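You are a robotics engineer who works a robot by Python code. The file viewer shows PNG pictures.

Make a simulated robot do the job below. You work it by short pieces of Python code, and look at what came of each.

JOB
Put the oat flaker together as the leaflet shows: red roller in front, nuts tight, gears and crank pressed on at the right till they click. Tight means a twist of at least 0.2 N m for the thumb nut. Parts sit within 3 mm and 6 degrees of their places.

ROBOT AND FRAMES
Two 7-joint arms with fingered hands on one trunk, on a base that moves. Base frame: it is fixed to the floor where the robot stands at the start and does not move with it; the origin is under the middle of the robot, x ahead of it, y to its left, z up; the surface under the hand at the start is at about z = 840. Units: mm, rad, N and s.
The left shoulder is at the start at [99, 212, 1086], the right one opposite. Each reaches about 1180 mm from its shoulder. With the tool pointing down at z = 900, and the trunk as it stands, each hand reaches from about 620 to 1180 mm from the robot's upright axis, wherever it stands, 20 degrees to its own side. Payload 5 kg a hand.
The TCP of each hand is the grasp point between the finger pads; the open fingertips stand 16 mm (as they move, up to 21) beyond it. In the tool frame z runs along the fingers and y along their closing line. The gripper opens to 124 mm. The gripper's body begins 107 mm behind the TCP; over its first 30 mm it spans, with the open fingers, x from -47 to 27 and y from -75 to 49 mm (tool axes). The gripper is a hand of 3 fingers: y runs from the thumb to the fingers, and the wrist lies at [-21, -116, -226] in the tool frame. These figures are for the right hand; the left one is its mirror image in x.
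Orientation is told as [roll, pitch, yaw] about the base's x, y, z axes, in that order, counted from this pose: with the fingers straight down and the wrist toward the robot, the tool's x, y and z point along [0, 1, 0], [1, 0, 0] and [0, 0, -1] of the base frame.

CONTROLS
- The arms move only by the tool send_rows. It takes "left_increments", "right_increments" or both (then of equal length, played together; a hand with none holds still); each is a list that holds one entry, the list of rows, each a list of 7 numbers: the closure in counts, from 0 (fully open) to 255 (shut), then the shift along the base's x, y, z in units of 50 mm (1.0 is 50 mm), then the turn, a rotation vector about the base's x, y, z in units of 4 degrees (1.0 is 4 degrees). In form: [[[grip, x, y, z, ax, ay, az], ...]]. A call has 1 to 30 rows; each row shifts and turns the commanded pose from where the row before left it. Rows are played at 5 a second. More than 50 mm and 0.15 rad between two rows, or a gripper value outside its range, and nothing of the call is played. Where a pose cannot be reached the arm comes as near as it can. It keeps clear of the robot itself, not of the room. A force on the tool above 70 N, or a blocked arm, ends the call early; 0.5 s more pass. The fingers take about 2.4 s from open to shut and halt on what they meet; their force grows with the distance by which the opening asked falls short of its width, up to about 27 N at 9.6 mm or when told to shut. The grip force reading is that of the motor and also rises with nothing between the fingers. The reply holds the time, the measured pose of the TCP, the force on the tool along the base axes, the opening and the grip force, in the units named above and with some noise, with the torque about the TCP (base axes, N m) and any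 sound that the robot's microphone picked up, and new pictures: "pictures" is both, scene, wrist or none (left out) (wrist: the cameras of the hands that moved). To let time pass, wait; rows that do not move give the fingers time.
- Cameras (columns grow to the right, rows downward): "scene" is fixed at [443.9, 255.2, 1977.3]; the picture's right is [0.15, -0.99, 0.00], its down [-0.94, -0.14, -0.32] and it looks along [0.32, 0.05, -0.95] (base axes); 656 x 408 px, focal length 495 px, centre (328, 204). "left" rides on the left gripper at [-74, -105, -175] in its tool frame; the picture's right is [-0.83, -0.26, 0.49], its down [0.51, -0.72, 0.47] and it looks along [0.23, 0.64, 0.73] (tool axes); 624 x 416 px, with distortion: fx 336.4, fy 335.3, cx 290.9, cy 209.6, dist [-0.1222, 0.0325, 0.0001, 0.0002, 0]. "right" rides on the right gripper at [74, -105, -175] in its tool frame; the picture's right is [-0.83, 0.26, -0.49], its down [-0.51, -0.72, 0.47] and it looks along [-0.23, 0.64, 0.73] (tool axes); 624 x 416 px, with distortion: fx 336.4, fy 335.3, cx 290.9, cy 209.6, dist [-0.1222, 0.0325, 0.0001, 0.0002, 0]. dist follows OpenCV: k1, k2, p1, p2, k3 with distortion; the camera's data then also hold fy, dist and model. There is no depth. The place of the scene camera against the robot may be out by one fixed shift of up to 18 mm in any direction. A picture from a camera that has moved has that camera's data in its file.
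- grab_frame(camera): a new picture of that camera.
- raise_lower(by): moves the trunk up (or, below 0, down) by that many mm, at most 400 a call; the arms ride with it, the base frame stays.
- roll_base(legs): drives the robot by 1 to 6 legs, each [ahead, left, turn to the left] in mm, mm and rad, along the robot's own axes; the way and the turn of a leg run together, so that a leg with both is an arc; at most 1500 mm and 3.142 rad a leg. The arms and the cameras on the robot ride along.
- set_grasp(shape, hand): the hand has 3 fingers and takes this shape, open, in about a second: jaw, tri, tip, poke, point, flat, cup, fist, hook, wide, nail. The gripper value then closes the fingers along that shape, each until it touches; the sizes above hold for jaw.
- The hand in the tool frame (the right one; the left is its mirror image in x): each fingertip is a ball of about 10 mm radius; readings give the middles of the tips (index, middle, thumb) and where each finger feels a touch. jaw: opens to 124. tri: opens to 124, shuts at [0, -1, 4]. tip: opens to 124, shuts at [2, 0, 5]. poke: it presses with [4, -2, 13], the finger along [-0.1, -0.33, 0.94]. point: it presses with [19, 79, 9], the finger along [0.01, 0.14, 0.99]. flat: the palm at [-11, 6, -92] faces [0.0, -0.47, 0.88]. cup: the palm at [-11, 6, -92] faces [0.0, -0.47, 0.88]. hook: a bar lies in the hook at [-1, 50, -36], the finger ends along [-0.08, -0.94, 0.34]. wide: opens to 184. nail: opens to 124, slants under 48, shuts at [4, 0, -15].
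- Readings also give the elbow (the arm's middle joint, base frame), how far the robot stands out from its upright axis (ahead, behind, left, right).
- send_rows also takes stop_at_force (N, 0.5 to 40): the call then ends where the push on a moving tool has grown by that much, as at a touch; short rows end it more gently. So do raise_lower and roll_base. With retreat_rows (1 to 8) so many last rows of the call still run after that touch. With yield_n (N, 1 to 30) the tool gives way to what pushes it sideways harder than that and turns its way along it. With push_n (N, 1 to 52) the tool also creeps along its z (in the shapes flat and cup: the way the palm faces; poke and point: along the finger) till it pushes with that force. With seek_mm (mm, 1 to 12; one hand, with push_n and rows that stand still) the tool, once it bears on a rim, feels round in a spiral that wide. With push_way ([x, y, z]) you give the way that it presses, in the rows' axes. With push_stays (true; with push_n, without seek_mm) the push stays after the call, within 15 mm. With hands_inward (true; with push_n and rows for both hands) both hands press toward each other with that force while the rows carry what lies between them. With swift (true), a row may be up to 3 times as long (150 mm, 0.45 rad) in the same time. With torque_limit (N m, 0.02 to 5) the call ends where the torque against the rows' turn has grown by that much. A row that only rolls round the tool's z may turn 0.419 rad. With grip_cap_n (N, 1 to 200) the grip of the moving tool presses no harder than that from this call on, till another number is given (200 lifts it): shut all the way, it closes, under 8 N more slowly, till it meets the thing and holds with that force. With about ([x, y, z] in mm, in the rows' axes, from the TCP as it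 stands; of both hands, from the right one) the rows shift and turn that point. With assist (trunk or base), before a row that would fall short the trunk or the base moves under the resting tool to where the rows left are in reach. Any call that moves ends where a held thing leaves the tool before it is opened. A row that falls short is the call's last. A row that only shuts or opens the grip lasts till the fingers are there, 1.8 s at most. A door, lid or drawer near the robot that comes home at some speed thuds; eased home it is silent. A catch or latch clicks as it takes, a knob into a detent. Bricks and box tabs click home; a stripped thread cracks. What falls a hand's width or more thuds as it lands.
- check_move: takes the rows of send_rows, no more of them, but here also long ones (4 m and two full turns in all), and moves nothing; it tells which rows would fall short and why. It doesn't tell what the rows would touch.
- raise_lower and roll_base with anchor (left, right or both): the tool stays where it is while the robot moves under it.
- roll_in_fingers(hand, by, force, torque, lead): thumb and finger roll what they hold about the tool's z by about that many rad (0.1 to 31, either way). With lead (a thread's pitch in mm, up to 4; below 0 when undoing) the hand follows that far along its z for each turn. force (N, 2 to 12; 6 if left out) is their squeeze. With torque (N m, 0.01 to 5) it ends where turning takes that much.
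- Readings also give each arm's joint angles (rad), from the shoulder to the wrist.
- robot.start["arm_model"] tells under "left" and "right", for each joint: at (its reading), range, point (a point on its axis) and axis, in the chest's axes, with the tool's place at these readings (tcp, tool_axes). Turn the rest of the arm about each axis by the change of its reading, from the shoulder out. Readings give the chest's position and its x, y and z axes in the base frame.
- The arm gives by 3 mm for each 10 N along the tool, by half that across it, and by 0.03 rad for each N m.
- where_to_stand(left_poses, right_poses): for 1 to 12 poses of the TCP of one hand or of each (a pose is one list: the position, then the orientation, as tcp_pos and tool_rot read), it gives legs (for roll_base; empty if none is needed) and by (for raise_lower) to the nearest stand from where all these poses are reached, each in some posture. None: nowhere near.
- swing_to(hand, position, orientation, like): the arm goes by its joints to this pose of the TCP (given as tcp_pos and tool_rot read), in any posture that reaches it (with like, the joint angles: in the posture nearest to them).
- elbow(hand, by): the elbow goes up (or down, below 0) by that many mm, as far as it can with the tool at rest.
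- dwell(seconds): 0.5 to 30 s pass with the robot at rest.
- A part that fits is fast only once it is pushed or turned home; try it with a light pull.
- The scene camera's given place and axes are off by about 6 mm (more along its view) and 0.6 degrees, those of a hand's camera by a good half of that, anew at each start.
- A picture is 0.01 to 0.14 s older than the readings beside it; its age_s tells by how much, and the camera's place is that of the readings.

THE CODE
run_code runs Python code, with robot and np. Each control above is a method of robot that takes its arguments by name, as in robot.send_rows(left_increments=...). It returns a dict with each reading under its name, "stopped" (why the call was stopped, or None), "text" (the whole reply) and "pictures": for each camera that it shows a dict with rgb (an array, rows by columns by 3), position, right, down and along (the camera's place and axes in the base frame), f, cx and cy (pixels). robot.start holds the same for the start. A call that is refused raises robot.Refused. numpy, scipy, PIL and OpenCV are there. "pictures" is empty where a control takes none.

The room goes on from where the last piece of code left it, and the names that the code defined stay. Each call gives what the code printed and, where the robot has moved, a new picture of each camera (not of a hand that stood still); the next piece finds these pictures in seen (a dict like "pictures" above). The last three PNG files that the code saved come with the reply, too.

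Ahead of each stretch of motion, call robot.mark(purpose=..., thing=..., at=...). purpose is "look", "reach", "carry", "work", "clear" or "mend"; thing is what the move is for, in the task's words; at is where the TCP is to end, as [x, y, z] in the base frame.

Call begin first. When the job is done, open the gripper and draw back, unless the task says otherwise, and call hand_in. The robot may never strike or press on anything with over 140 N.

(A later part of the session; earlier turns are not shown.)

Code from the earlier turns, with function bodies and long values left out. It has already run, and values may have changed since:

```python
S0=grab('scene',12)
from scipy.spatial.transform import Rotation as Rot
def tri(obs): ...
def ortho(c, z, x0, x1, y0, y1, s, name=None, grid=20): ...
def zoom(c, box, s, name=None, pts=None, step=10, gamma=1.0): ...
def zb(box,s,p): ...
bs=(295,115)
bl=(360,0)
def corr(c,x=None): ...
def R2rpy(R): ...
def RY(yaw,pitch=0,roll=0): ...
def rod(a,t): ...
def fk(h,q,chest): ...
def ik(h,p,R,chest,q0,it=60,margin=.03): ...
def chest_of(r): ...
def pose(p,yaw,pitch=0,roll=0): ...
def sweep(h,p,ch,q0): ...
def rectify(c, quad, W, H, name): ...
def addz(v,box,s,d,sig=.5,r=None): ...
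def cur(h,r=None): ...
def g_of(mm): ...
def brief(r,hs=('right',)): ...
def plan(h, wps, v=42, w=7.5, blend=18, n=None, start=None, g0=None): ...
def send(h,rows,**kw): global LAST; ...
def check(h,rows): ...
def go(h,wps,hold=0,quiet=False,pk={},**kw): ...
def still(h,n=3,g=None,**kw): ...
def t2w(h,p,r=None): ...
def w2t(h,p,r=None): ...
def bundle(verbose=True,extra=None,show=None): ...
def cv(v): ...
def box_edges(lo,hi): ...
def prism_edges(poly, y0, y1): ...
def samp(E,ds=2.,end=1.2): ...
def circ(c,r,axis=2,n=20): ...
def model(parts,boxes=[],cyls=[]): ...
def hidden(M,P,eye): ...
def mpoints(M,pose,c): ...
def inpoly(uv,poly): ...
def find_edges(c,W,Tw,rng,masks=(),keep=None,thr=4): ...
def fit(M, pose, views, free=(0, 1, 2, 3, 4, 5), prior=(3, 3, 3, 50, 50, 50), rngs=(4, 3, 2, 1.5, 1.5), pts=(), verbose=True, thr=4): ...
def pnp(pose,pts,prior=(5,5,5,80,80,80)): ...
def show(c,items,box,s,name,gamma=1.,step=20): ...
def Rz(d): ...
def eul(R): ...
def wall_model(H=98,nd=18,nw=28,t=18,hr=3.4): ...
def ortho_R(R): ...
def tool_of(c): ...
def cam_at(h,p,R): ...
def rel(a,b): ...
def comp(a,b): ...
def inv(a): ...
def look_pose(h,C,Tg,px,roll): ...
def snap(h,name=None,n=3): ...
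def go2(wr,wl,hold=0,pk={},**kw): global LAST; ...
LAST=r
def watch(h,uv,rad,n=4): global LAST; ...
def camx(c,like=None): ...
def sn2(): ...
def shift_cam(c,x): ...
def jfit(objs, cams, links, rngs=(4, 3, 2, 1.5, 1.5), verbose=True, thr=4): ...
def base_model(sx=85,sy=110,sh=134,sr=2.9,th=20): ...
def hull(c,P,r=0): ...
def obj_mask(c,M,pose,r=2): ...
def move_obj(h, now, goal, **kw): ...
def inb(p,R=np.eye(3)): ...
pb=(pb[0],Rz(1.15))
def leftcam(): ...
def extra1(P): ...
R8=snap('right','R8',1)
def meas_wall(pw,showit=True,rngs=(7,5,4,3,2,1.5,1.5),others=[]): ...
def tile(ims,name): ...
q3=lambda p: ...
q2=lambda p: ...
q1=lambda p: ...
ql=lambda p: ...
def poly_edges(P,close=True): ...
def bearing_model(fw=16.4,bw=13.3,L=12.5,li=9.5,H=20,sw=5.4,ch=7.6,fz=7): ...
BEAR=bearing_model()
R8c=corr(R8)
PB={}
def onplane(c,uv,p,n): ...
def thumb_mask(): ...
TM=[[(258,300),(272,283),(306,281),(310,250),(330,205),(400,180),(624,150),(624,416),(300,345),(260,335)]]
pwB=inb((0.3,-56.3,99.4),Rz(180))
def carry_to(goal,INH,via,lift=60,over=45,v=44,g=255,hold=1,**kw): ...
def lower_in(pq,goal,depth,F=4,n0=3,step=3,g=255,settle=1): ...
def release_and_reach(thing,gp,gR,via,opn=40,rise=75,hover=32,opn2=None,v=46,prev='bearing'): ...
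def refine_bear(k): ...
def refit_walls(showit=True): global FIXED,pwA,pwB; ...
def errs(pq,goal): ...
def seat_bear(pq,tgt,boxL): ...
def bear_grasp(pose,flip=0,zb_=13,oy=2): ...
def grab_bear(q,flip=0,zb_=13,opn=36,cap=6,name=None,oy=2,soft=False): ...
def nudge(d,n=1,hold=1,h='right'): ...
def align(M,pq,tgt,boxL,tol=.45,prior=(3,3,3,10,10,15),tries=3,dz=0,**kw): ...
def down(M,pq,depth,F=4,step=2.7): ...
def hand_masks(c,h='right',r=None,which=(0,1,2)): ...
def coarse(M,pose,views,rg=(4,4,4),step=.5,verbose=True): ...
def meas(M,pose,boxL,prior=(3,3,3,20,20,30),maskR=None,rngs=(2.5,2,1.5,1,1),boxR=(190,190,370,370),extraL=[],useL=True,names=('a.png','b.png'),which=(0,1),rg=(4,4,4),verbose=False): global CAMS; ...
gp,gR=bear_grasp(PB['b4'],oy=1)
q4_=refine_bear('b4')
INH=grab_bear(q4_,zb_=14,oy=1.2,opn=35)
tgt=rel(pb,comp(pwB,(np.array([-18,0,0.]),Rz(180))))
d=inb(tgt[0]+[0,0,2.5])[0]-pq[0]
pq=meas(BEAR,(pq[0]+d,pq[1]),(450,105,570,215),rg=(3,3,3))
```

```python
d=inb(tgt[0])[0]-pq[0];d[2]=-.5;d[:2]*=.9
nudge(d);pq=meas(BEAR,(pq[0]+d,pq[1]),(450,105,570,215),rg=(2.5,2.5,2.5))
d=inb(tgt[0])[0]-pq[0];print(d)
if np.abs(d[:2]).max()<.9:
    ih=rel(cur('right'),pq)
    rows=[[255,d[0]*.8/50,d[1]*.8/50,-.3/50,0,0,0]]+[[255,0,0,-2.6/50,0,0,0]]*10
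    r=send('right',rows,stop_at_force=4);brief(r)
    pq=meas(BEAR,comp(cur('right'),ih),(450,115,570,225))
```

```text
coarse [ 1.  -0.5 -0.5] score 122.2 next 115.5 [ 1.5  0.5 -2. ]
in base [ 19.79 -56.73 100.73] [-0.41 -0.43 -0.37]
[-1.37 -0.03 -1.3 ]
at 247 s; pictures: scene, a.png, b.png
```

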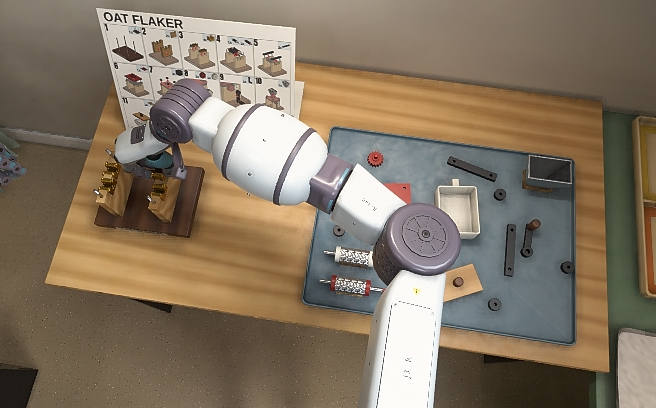

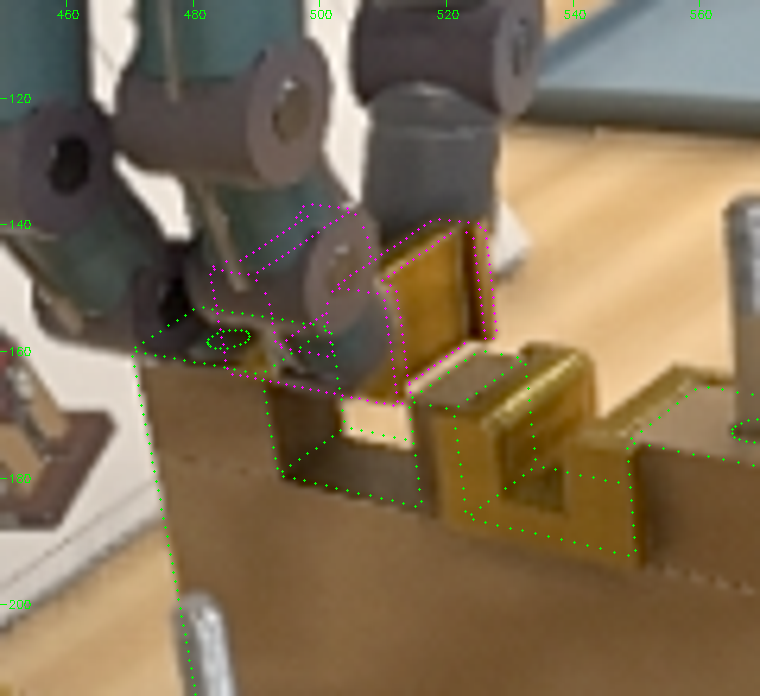

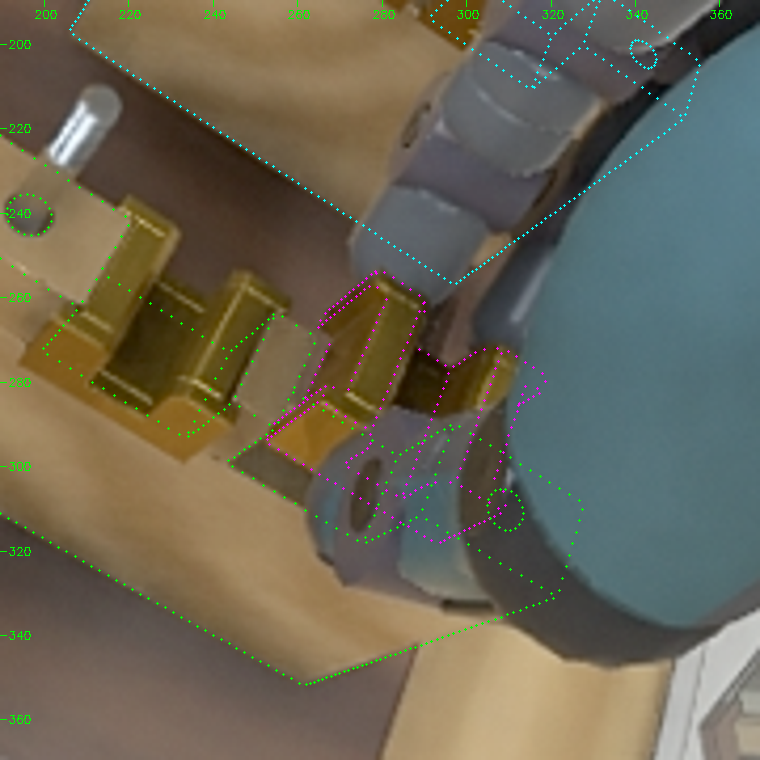

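```python
ih=rel(cur('right'),pq);z0=cur('right')[0][2]
rows=[[255,-1.15/50,0,0,0,0,0]]+[[255,0,0,-2.6/50,0,0,0]]*9
r=send('right',rows,stop_at_force=4);brief(r)
if z0-cur('right')[0][2]<6:
    r=send('right',[[255,0,0,0,0,0,0]]*2,push_n=4,seek_mm=2.5);brief(r)
pq=meas(BEAR,comp(cur('right'),ih),(450,115,570,225))
```

```text
t 250.7 stopped: stopped in row 6 (right hand): the force on the tool changed by as much as was asked; the commanded pose now lies on the row's line, as far along as the tool got
  right p [786.2, 673.8, 981.4] rpy [ 0.23  0.06 94.71] F [-1.1, -0.9, -0.1] T [0.03, 0.01, 0.04] open 19.6 ff 6.4
   tips [[8.6, 20.7, 4.5], [-16.4, 18.9, 5.4], [1.5, -20.1, 2.7]] elbow [649.5, 153.4, 1194.9] q [1.772, 0.15, -1.47, 1.426, 1.648, -1.025, -0.473]
   > right_touch: [[9.1, 11.8, 5.0], [-15.5, 10.7, 4.7], [-0.7, -14.2, 2.4]]
   > right joints allow a turn about the tool's z of: [3.491, -2.443]
   > stopped in row 6 (right hand): the force on the tool changed by as much as was asked; the commanded pose now lies on the row's line, as far along as the tool got
  coarse [ 0.  -1.5  0.5] score 93.6 next 92.2 [ 0.5  0.  -0.5]
in base [ 17.6  -57.47  94.11] [-0.64 -0.69 -0.9 ]
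at 251 s; pictures: scene, right, a.png, b.png
```

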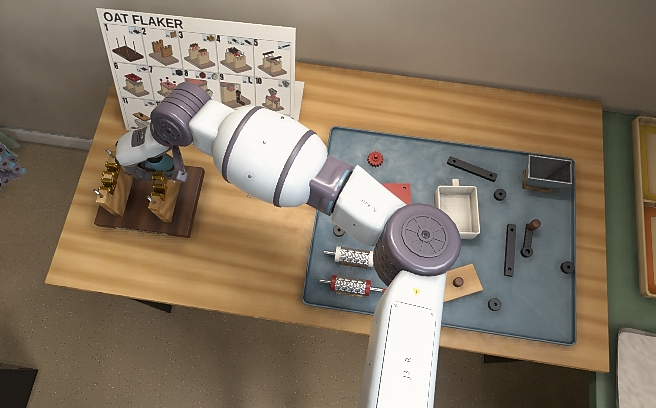

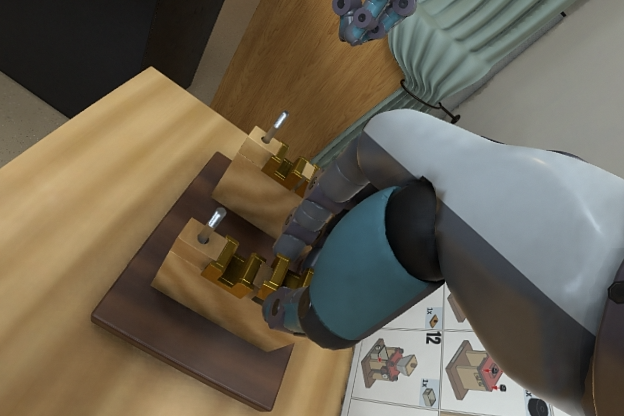

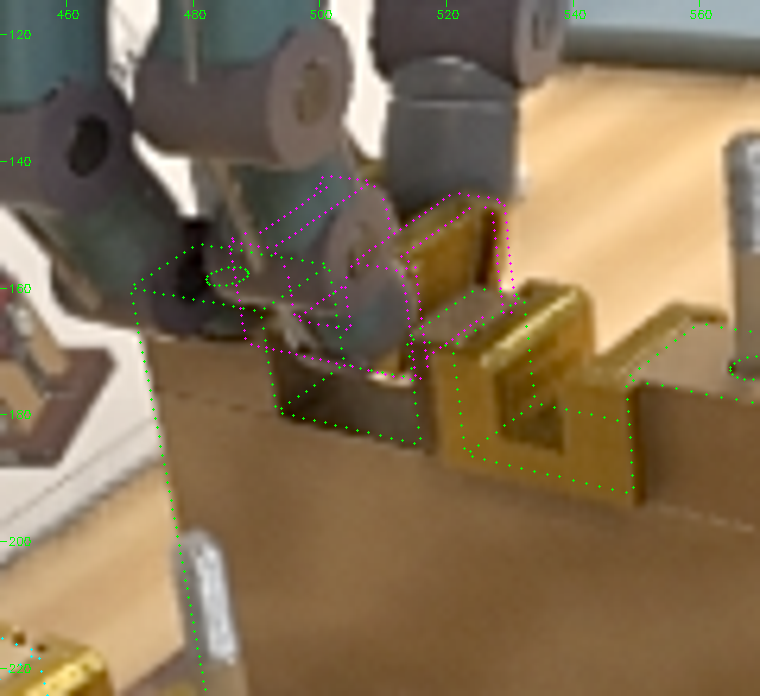

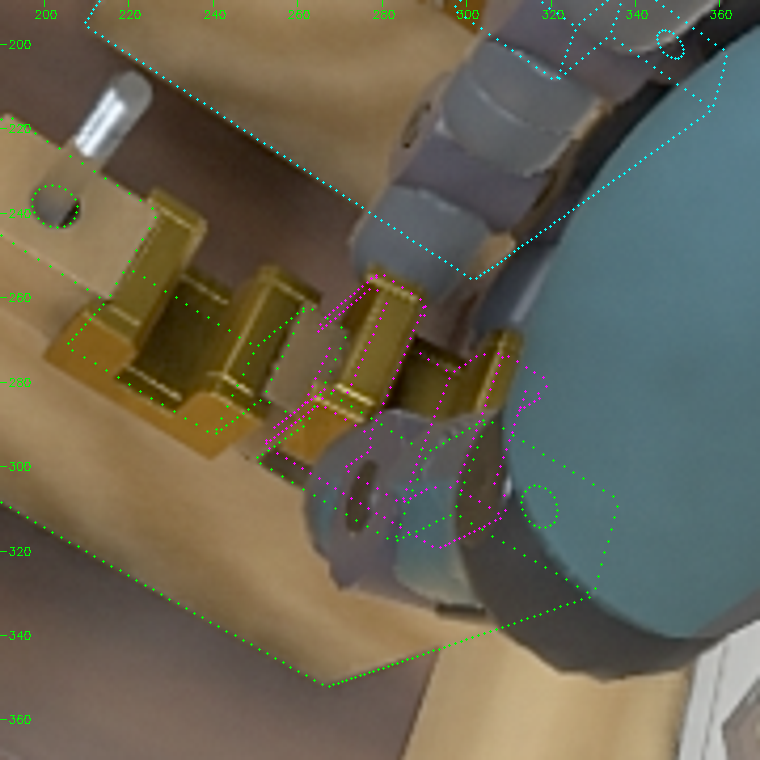

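```python
a,b=CAMS
def Ry(d): return Rot.from_euler('y',d,degrees=True).as_matrix()
def Rx(d): return Rot.from_euler('x',d,degrees=True).as_matrix()
V=[(a,TM),(b,hand_masks(b,which=(0,1)))]
for t in (-25,-20,-15,-10,-5,5,10):
    R=pb[1]@Ry(t);c0=inb((18,-56.7,94+12))[0];print(t,end='');coarse(BEAR,(c0-R@[0,0,12],R),V,rg=(3,2,4))
zoom(a,(250,235,325,310),12,'a.png',gamma=.6);zoom(b,(485,135,545,195),14,'b.png',gamma=.6);
```

```text
-25  coarse [ 2.5 -1.5 -3. ] score 83.4 next 82.8 [ 1.5 -2.  -0.5]
-20  coarse [-0.5 -2.   3.5] score 88.0 next 87.7 [-0.5  0.   3.5]
-15  coarse [-1.  0.  4.] score 100.9 next 98.9 [-0.5  0.5  2. ]
-10  coarse [-1.   0.   2.5] score 99.5 next 98.1 [-0.5  1.   1. ]
-5  coarse [-0.5 -0.5  1. ] score 94.5 next 93.3 [ 0.   0.5 -0.5]
5  coarse [-1.5  0.  -0.5] score 85.2 next 84.4 [-1.  1. -2.]
10  coarse [-1.   0.5 -2.5] score 82.2 next 80.2 [-2.  2. -2.]
at 251 s; pictures: a.png, b.png
```

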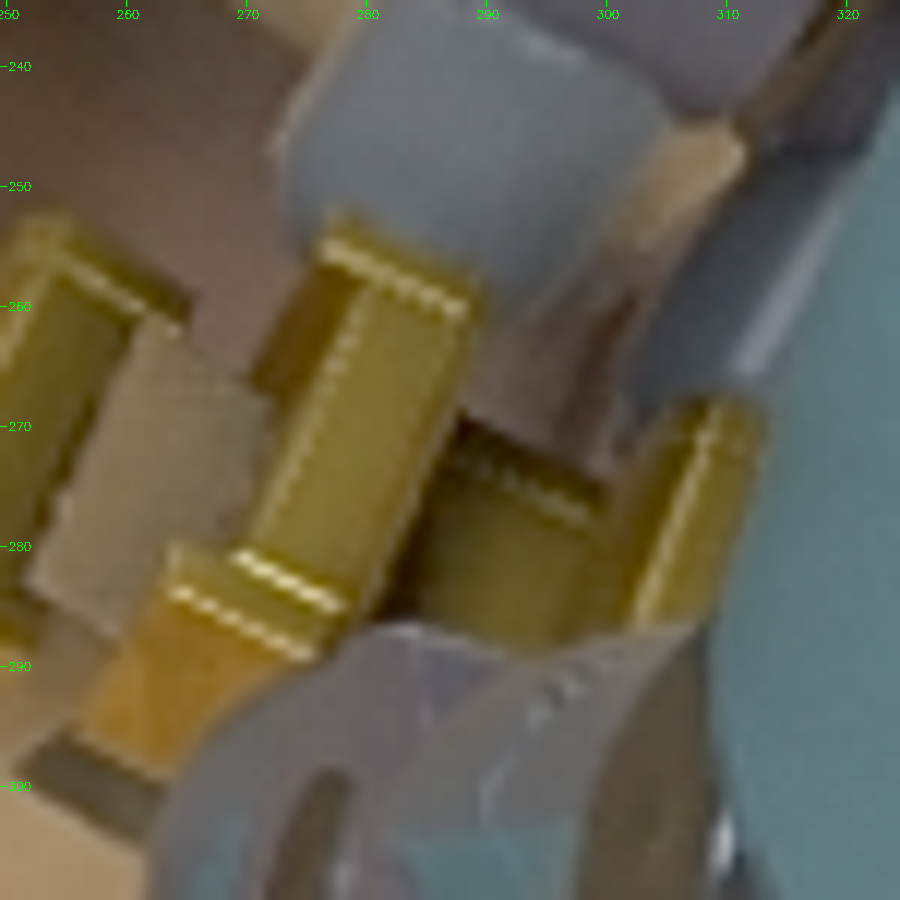

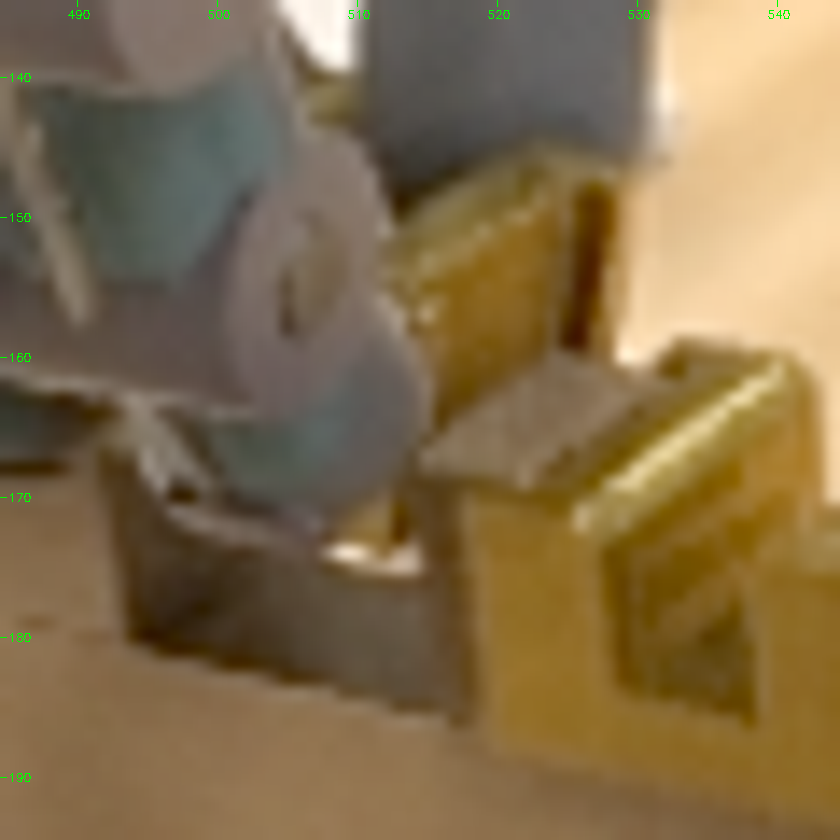

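```python
R=pb[1]@Ry(-14);c0=inb((17,-56.7,94+12+3.5))[0]
pq=meas(BEAR,(c0-R@[0,0,12],R),(470,125,560,205),prior=(3,3,3,20,100,30),rg=(1.5,1.5,1.5),boxR=(230,220,340,330),verbose=True)
q=rel(pb,pq)
for p in [(13.3,0,0),(-13.3,0,0),(0,0,12)]: print(p,q[0]+q[1]@p)
```

```text
coarse [0. 0. 0.] score 110.0 next 105.1 [ 0.5  1.  -1.5]
  obj [ -0.07  -0.15   0.33   5.87  -0.89 -14.81] sd [ 0.26  0.34  0.43 16.34 16.46 11.28]
  cam [-0.32  0.17 -0.01  0.48  1.2   0.55] sd [0.39 0.41 0.39 1.38 1.43 1.48]
  cam [-0.03  0.02 -0.04  0.06  0.05  0.03] sd [0.15 0.14 0.17 0.41 0.37 0.44]
  n [105, 83, 34, 60, 185, 386, 209, 251] med px 0.18
in base [ 19.83 -56.85  98.19] [  0.35 -14.06  -0.93]
(13.3, 0, 0) [ 32.73 -57.06 101.42]
(-13.3, 0, 0) [  6.93 -56.64  94.96]
(0, 0, 12) [ 16.92 -56.87 109.83]
at 254 s; pictures: a.png, b.png
```

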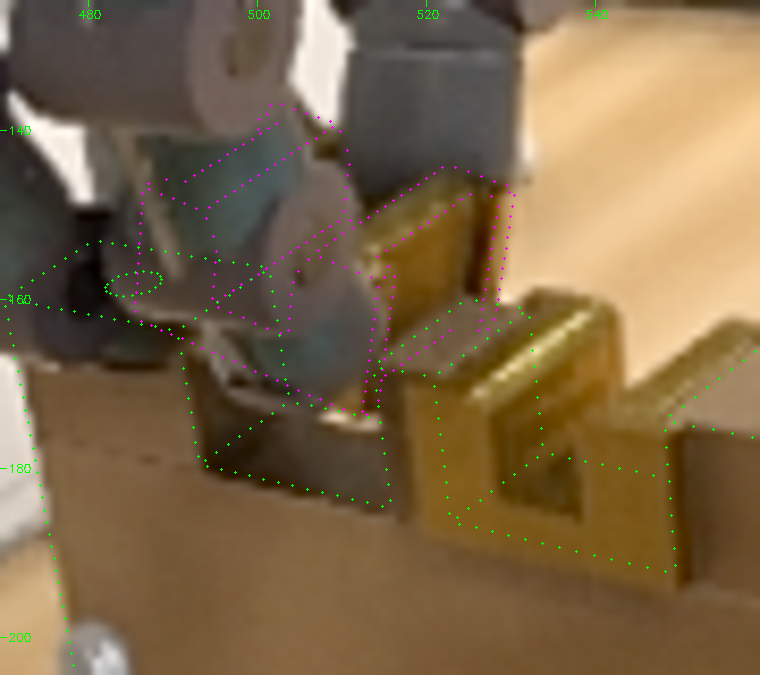

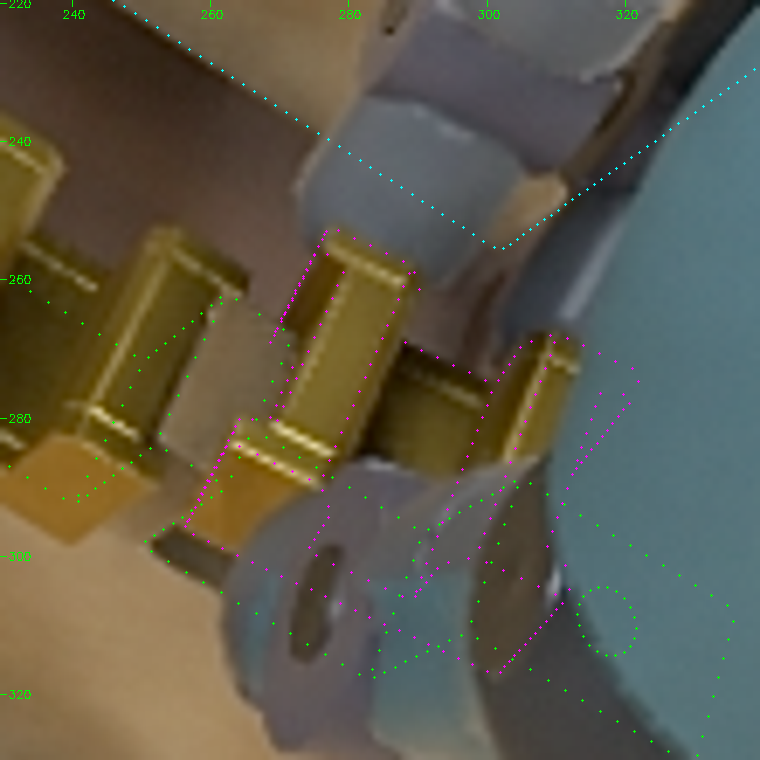

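```python
robot.mark(purpose='mend',thing='fourth bearing, tipped on the notch edge',at=(cur('right')[0]-[0,0,18]).tolist())
goal=inb((18.1,-56.75,98.3),Rz(-.3))
r=go('right',[move_obj('right',pq,goal)],pk=dict(n=5),hold=1)
pq=meas(BEAR,goal,(470,125,560,205),prior=(3,3,3,20,70,30),rg=(3,2,3),boxR=(230,220,340,330))
```

```text
t 255.3 stopped: None
  right p [791.1, 674.6, 983.6] rpy [14.04 -0.74 95.05] F [-0.2, -0.2, -0.6] T [-0.03, 0.03, 0.01] open 18.2 ff 5.9
   tips [[8.6, 20.7, 4.5], [-16.4, 18.9, 5.4], [-0.1, -20.6, 3.8]] elbow [646.2, 184.9, 1179.3] q [1.73, 0.082, -1.396, 1.22, 1.848, -1.192, -0.571]
   > right_touch: [[8.4, 11.5, 5.5], [-15.1, 10.7, 4.6], [-0.9, -13.5, 3.0]]
   > right joints allow a turn about the tool's z of: [3.142, -1.222]
  coarse [1.5 0.  0. ] score 125.2 next 118.4 [ 1.5 -1.   1.5]
in base [ 19.23 -56.52  98.82] [-0.2   0.98  0.05]
at 256 s; pictures: scene, right, a.png, b.png
```

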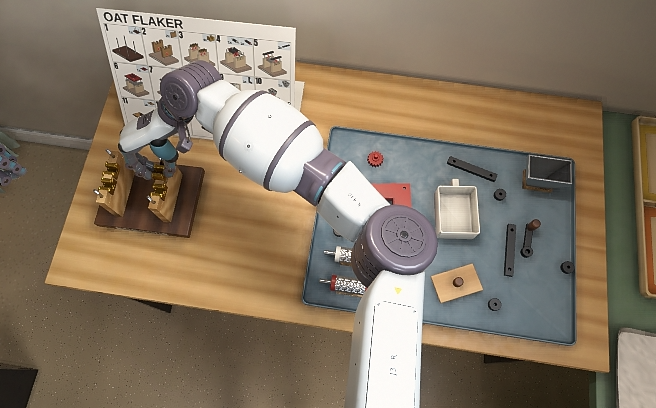

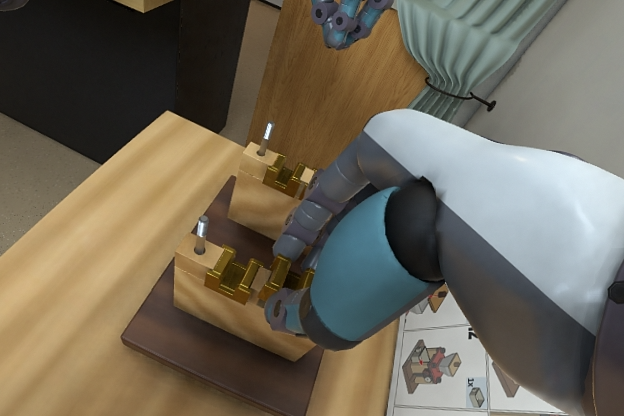

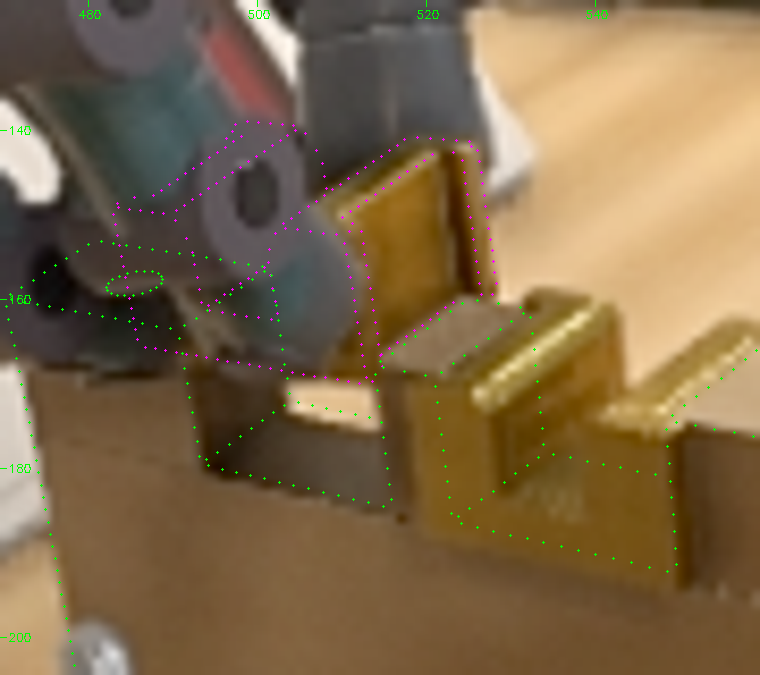

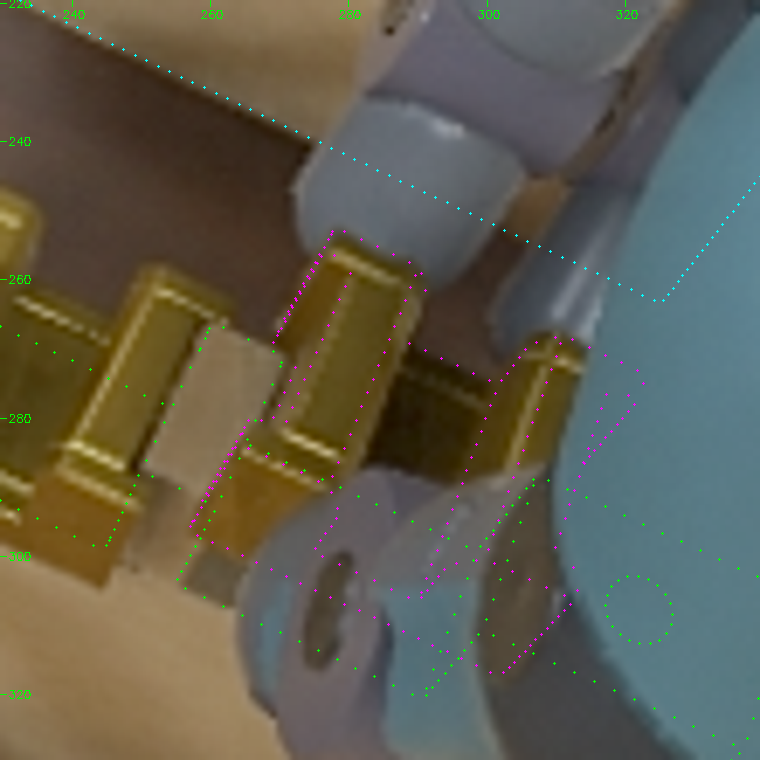

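```python
ih=rel(cur('right'),pq);z0=cur('right')[0][2]
rows=[[255,-1.1/50,0,0,0,0,0],[255,0,0,0,0,0,0]]+[[255,0,0,-2.4/50,0,0,0]]*9
r=send('right',rows,stop_at_force=3.5);brief(r)
pq=meas(BEAR,comp(cur('right'),ih),(470,135,560,215),boxR=(230,220,340,330))
```

```text
t 260.9 stopped: stopped in row 11 (right hand): the force on the tool changed by as much as was asked; the commanded pose now lies on the row's line, as far along as the tool got
  right p [787.0, 675.7, 964.6] rpy [13.98 -0.63 95.05] F [-0.5, -1.2, -0.5] T [-0.01, 0.01, -0.01] open 16.8 ff 5.5
   tips [[8.6, 20.7, 4.5], [-15.8, 18.3, 5.1], [-0.4, -21.1, 4.1]] elbow [639.5, 184.5, 1170.9] q [1.71, 0.079, -1.414, 1.213, 1.841, -1.173, -0.585]
   > right_touch: [[9.4, 12.0, 5.2], [-14.9, 10.8, 4.5], [-1.3, -14.0, 4.3]]
   > right joints allow a turn about the tool's z of: [3.142, -1.047]
   > stopped in row 11 (right hand): the force on the tool changed by as much as was asked; the commanded pose now lies on the row's line, as far along as the tool got
  coarse [ 3.  -0.5  0. ] score 104.8 next 99.1 [ 3.  -3.  -0.5]
in base [ 18.32 -56.07  80.  ] [-0.17  0.45 -0.6 ]
at 262 s; pictures: scene, right, a.png, b.png
```

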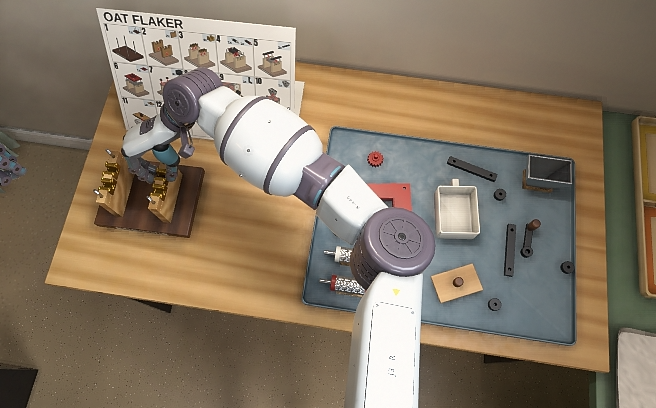

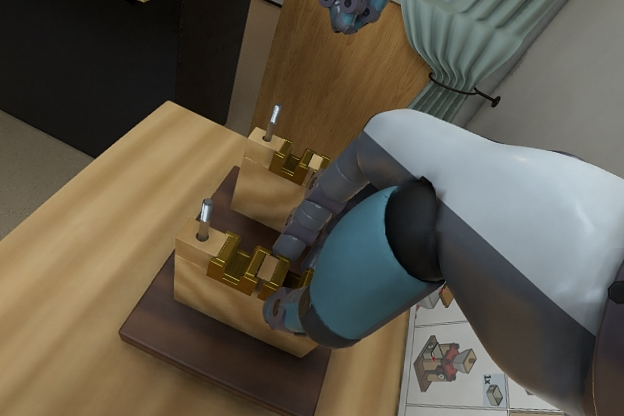

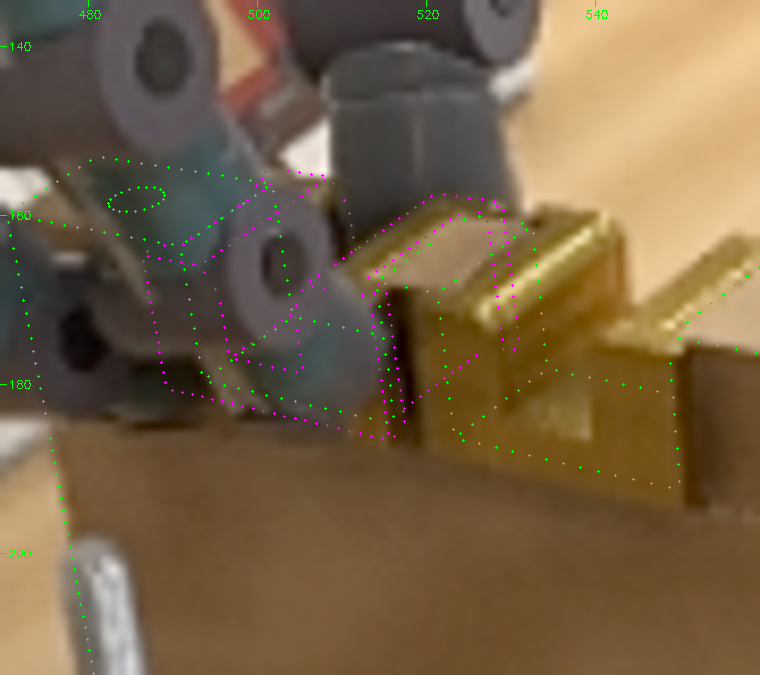

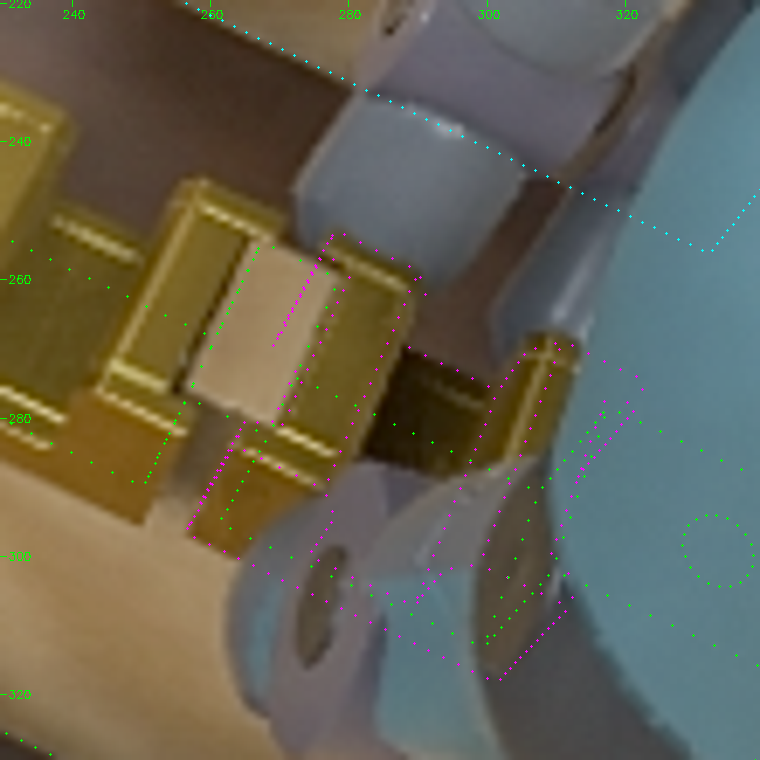

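```python
l0=lambda p:(cv('L0'),zb(bl,4.5,p));s0=lambda p:(corr(S0),zb(bs,4.5,p));r7=lambda p:(cv('R7'),zb((240,0),4,p))
for k,o in dict(wl=[l0((517,861)),s0((131,616))],wr=[l0((962,606)),s0((435,661)),r7((302,511))],rl=[l0((648,1017)),s0((109,745))],rr=[l0((1146,746)),s0((417,792)),r7((167,421))]).items(): print(k,*tri(o))
ortho(cv('L0'),870,600,730,140,320,6,'a.png',grid=10);ortho(corr(S0),870,600,730,140,320,6,'b.png',grid=10)
zoom(R8,(290,10,400,110),9,'c.png',gamma=.8);
```

```text
wl [698.49 306.29 866.16] [[-0.1, -0.0], [0.0, 0.0]]
wr [698.86 154.79 865.06] [[0.1, -0.3], [-0.2, 0.1], [-0.1, 0.1]]
rl [632.94 306.89 868.96] [[0.0, 0.0], [-0.0, -0.0]]
rr [633.74 154.99 864.12] [[-0.8, 0.1], [0.3, 0.1], [-0.2, -0.2]]
at 262 s; pictures: a.png, b.png, c.png
```

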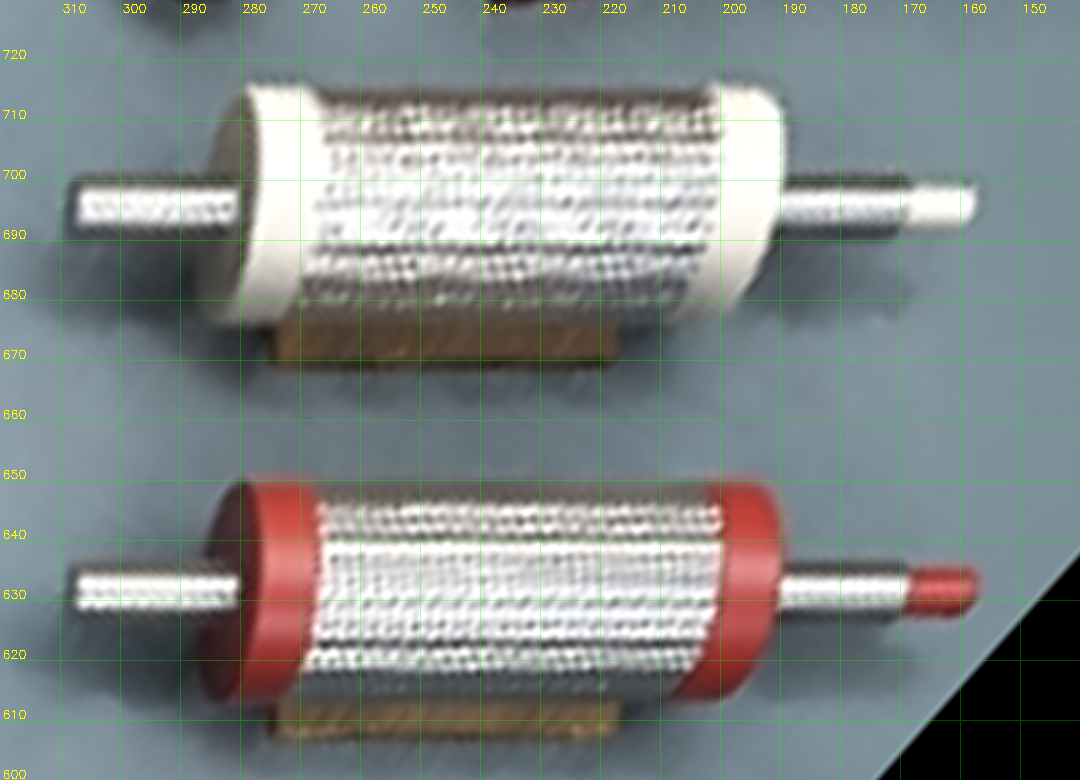

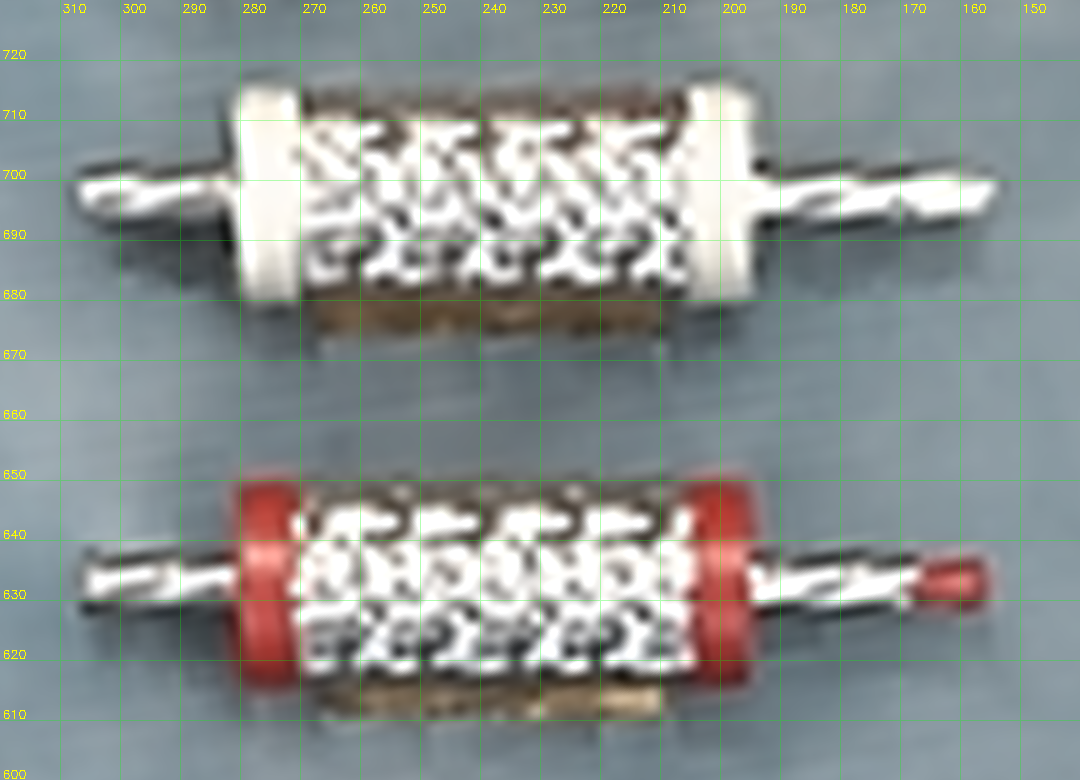

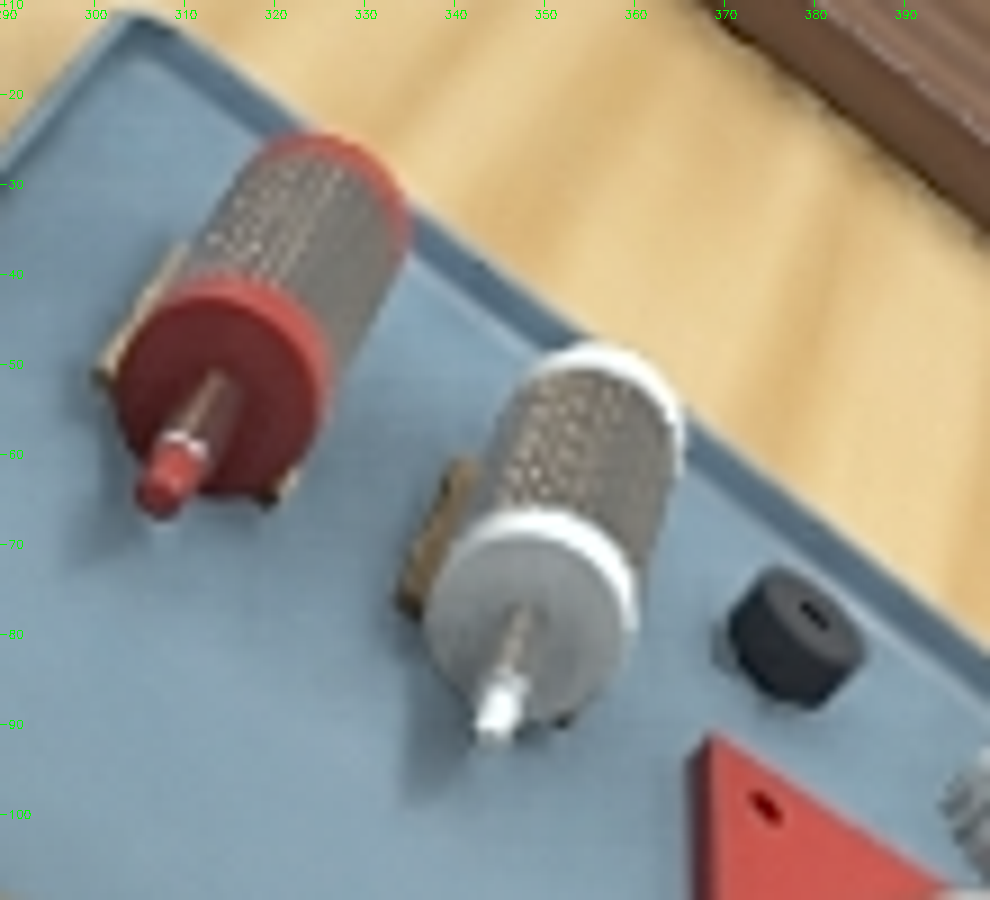

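```python
def roller_model(r=17.2,L=42.5,ring=10.5,sr=4.9,s1=68.5,s2=-71.5,s3=-83.5,tr=4):
    o=np.zeros(3)
    parts=[circ((0,y,0),r,1,44) for y in (-L,-L+ring,L-ring,L)]+[circ((0,s1,0),sr,1,14),circ((0,s2,0),sr,1,14),circ((0,s3,0),tr,1,12),circ((0,L,0),sr,1,12),circ((0,-L,0),sr,1,12)]
    return model(parts,[],[(o,r,1,-L,L),(o,sr,1,L,s1),(o,sr,1,s2,-L),(o,tr,1,s3,s2)])
ROLL=roller_model()
PR={}
for k,x in (('white',698.7),('red',633.5)):
    PR[k]=fit(ROLL,(np.array([x,238.5,865.2]),np.eye(3)),[(cv('L0'),[]),(corr(S0),[]),(cv('R7'),[]),(R8c,[])],free=(0,1,5),prior=(2,2,1,5,5,20),rngs=(2,1.5,1,1));print(k,PR[k][0],eul(PR[k][1]))
show(cv('L0'),[(ROLL,PR['white']),(ROLL,PR['red'])],(465,120,624,240),6,'c.png')
def roll_grasp(q): 
    R=RY(eul(q[1])[2]);return q[0]+[0,0,4.0]+R@[3,1.5,0],R
gp,gR=roll_grasp(PR['white'])
p0,R0_=cur('right')
robot.mark(purpose='clear',thing='bearing',at=(p0+[0,0,70]).tolist())
send('right',[[g_of(38),0,0,0,0,0,0]])
robot.mark(purpose='reach',thing='white roller',at=gp.tolist())
r=go('right',[(p0+[4,0,70],None,g_of(40)),((760,520,1030),RY(55)),(gp+[0,15,95],gR,g_of(45)),(gp+[0,0,38],gR)],pk=dict(v=44,blend=14))
R15=snap('right','R15',2);c=corr(R15)
q=fit(ROLL,PR['white'],[(c,thumb_mask()+hand_masks(c,which=(0,1)))],free=(0,1,5),prior=(3,3,1,5,5,10),rngs=(4,3,2,1.5,1));print(q[0],eul(q[1]))
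show(c,[(ROLL,q)],(150,200,400,400),4,'a.png',.8);refit_walls()
```

```text
fit dx [-0.21 -0.34  0.    0.    0.    0.21] sd [0.07 0.08 1.76] n [239, 208, 193, 202] med px 0.315
white [698.49 238.16 865.2 ] [0.   0.   0.01]
fit dx [ 0.57 -0.48  0.    0.    0.   -5.56] sd [0.07 0.09 1.51] n [261, 230, 208, 210] med px 0.385
red [634.07 238.02 865.2 ] [ 0.    0.   -0.32]
t 271.3 stopped: None
  right p [700.6, 243.3, 906.7] rpy [0.   0.06 0.11] F [-1.1, -0.3, 0.7] T [-0.02, 0.0, 0.0] open 41.8 ff 0.1
   tips [[7.3, 31.9, 4.8], [-15.9, 30.5, 4.9], [-0.4, -32.9, 4.0]] elbow [446.3, -194.7, 1199.9] q [1.656, 1.004, -1.634, 2.313, 0.583, -1.325, 1.449]
   > right joints allow a turn about the tool's z of: [1.571, -4.363]
fit dx [-0.16  0.05  0.    0.    0.    0.54] sd [0.09 0.08 2.51] n [149] med px 0.155
[698.33 238.21 865.2 ] [0.   0.   0.04]
wall [-0.67 55.99 99.38] [ -0.16  -0.1  179.74]
wall [  0.02 -56.74  99.44] [ -0.04  -0.07 179.8 ]
at 273 s; pictures: scene, right, c.png, a.png, b.png
```

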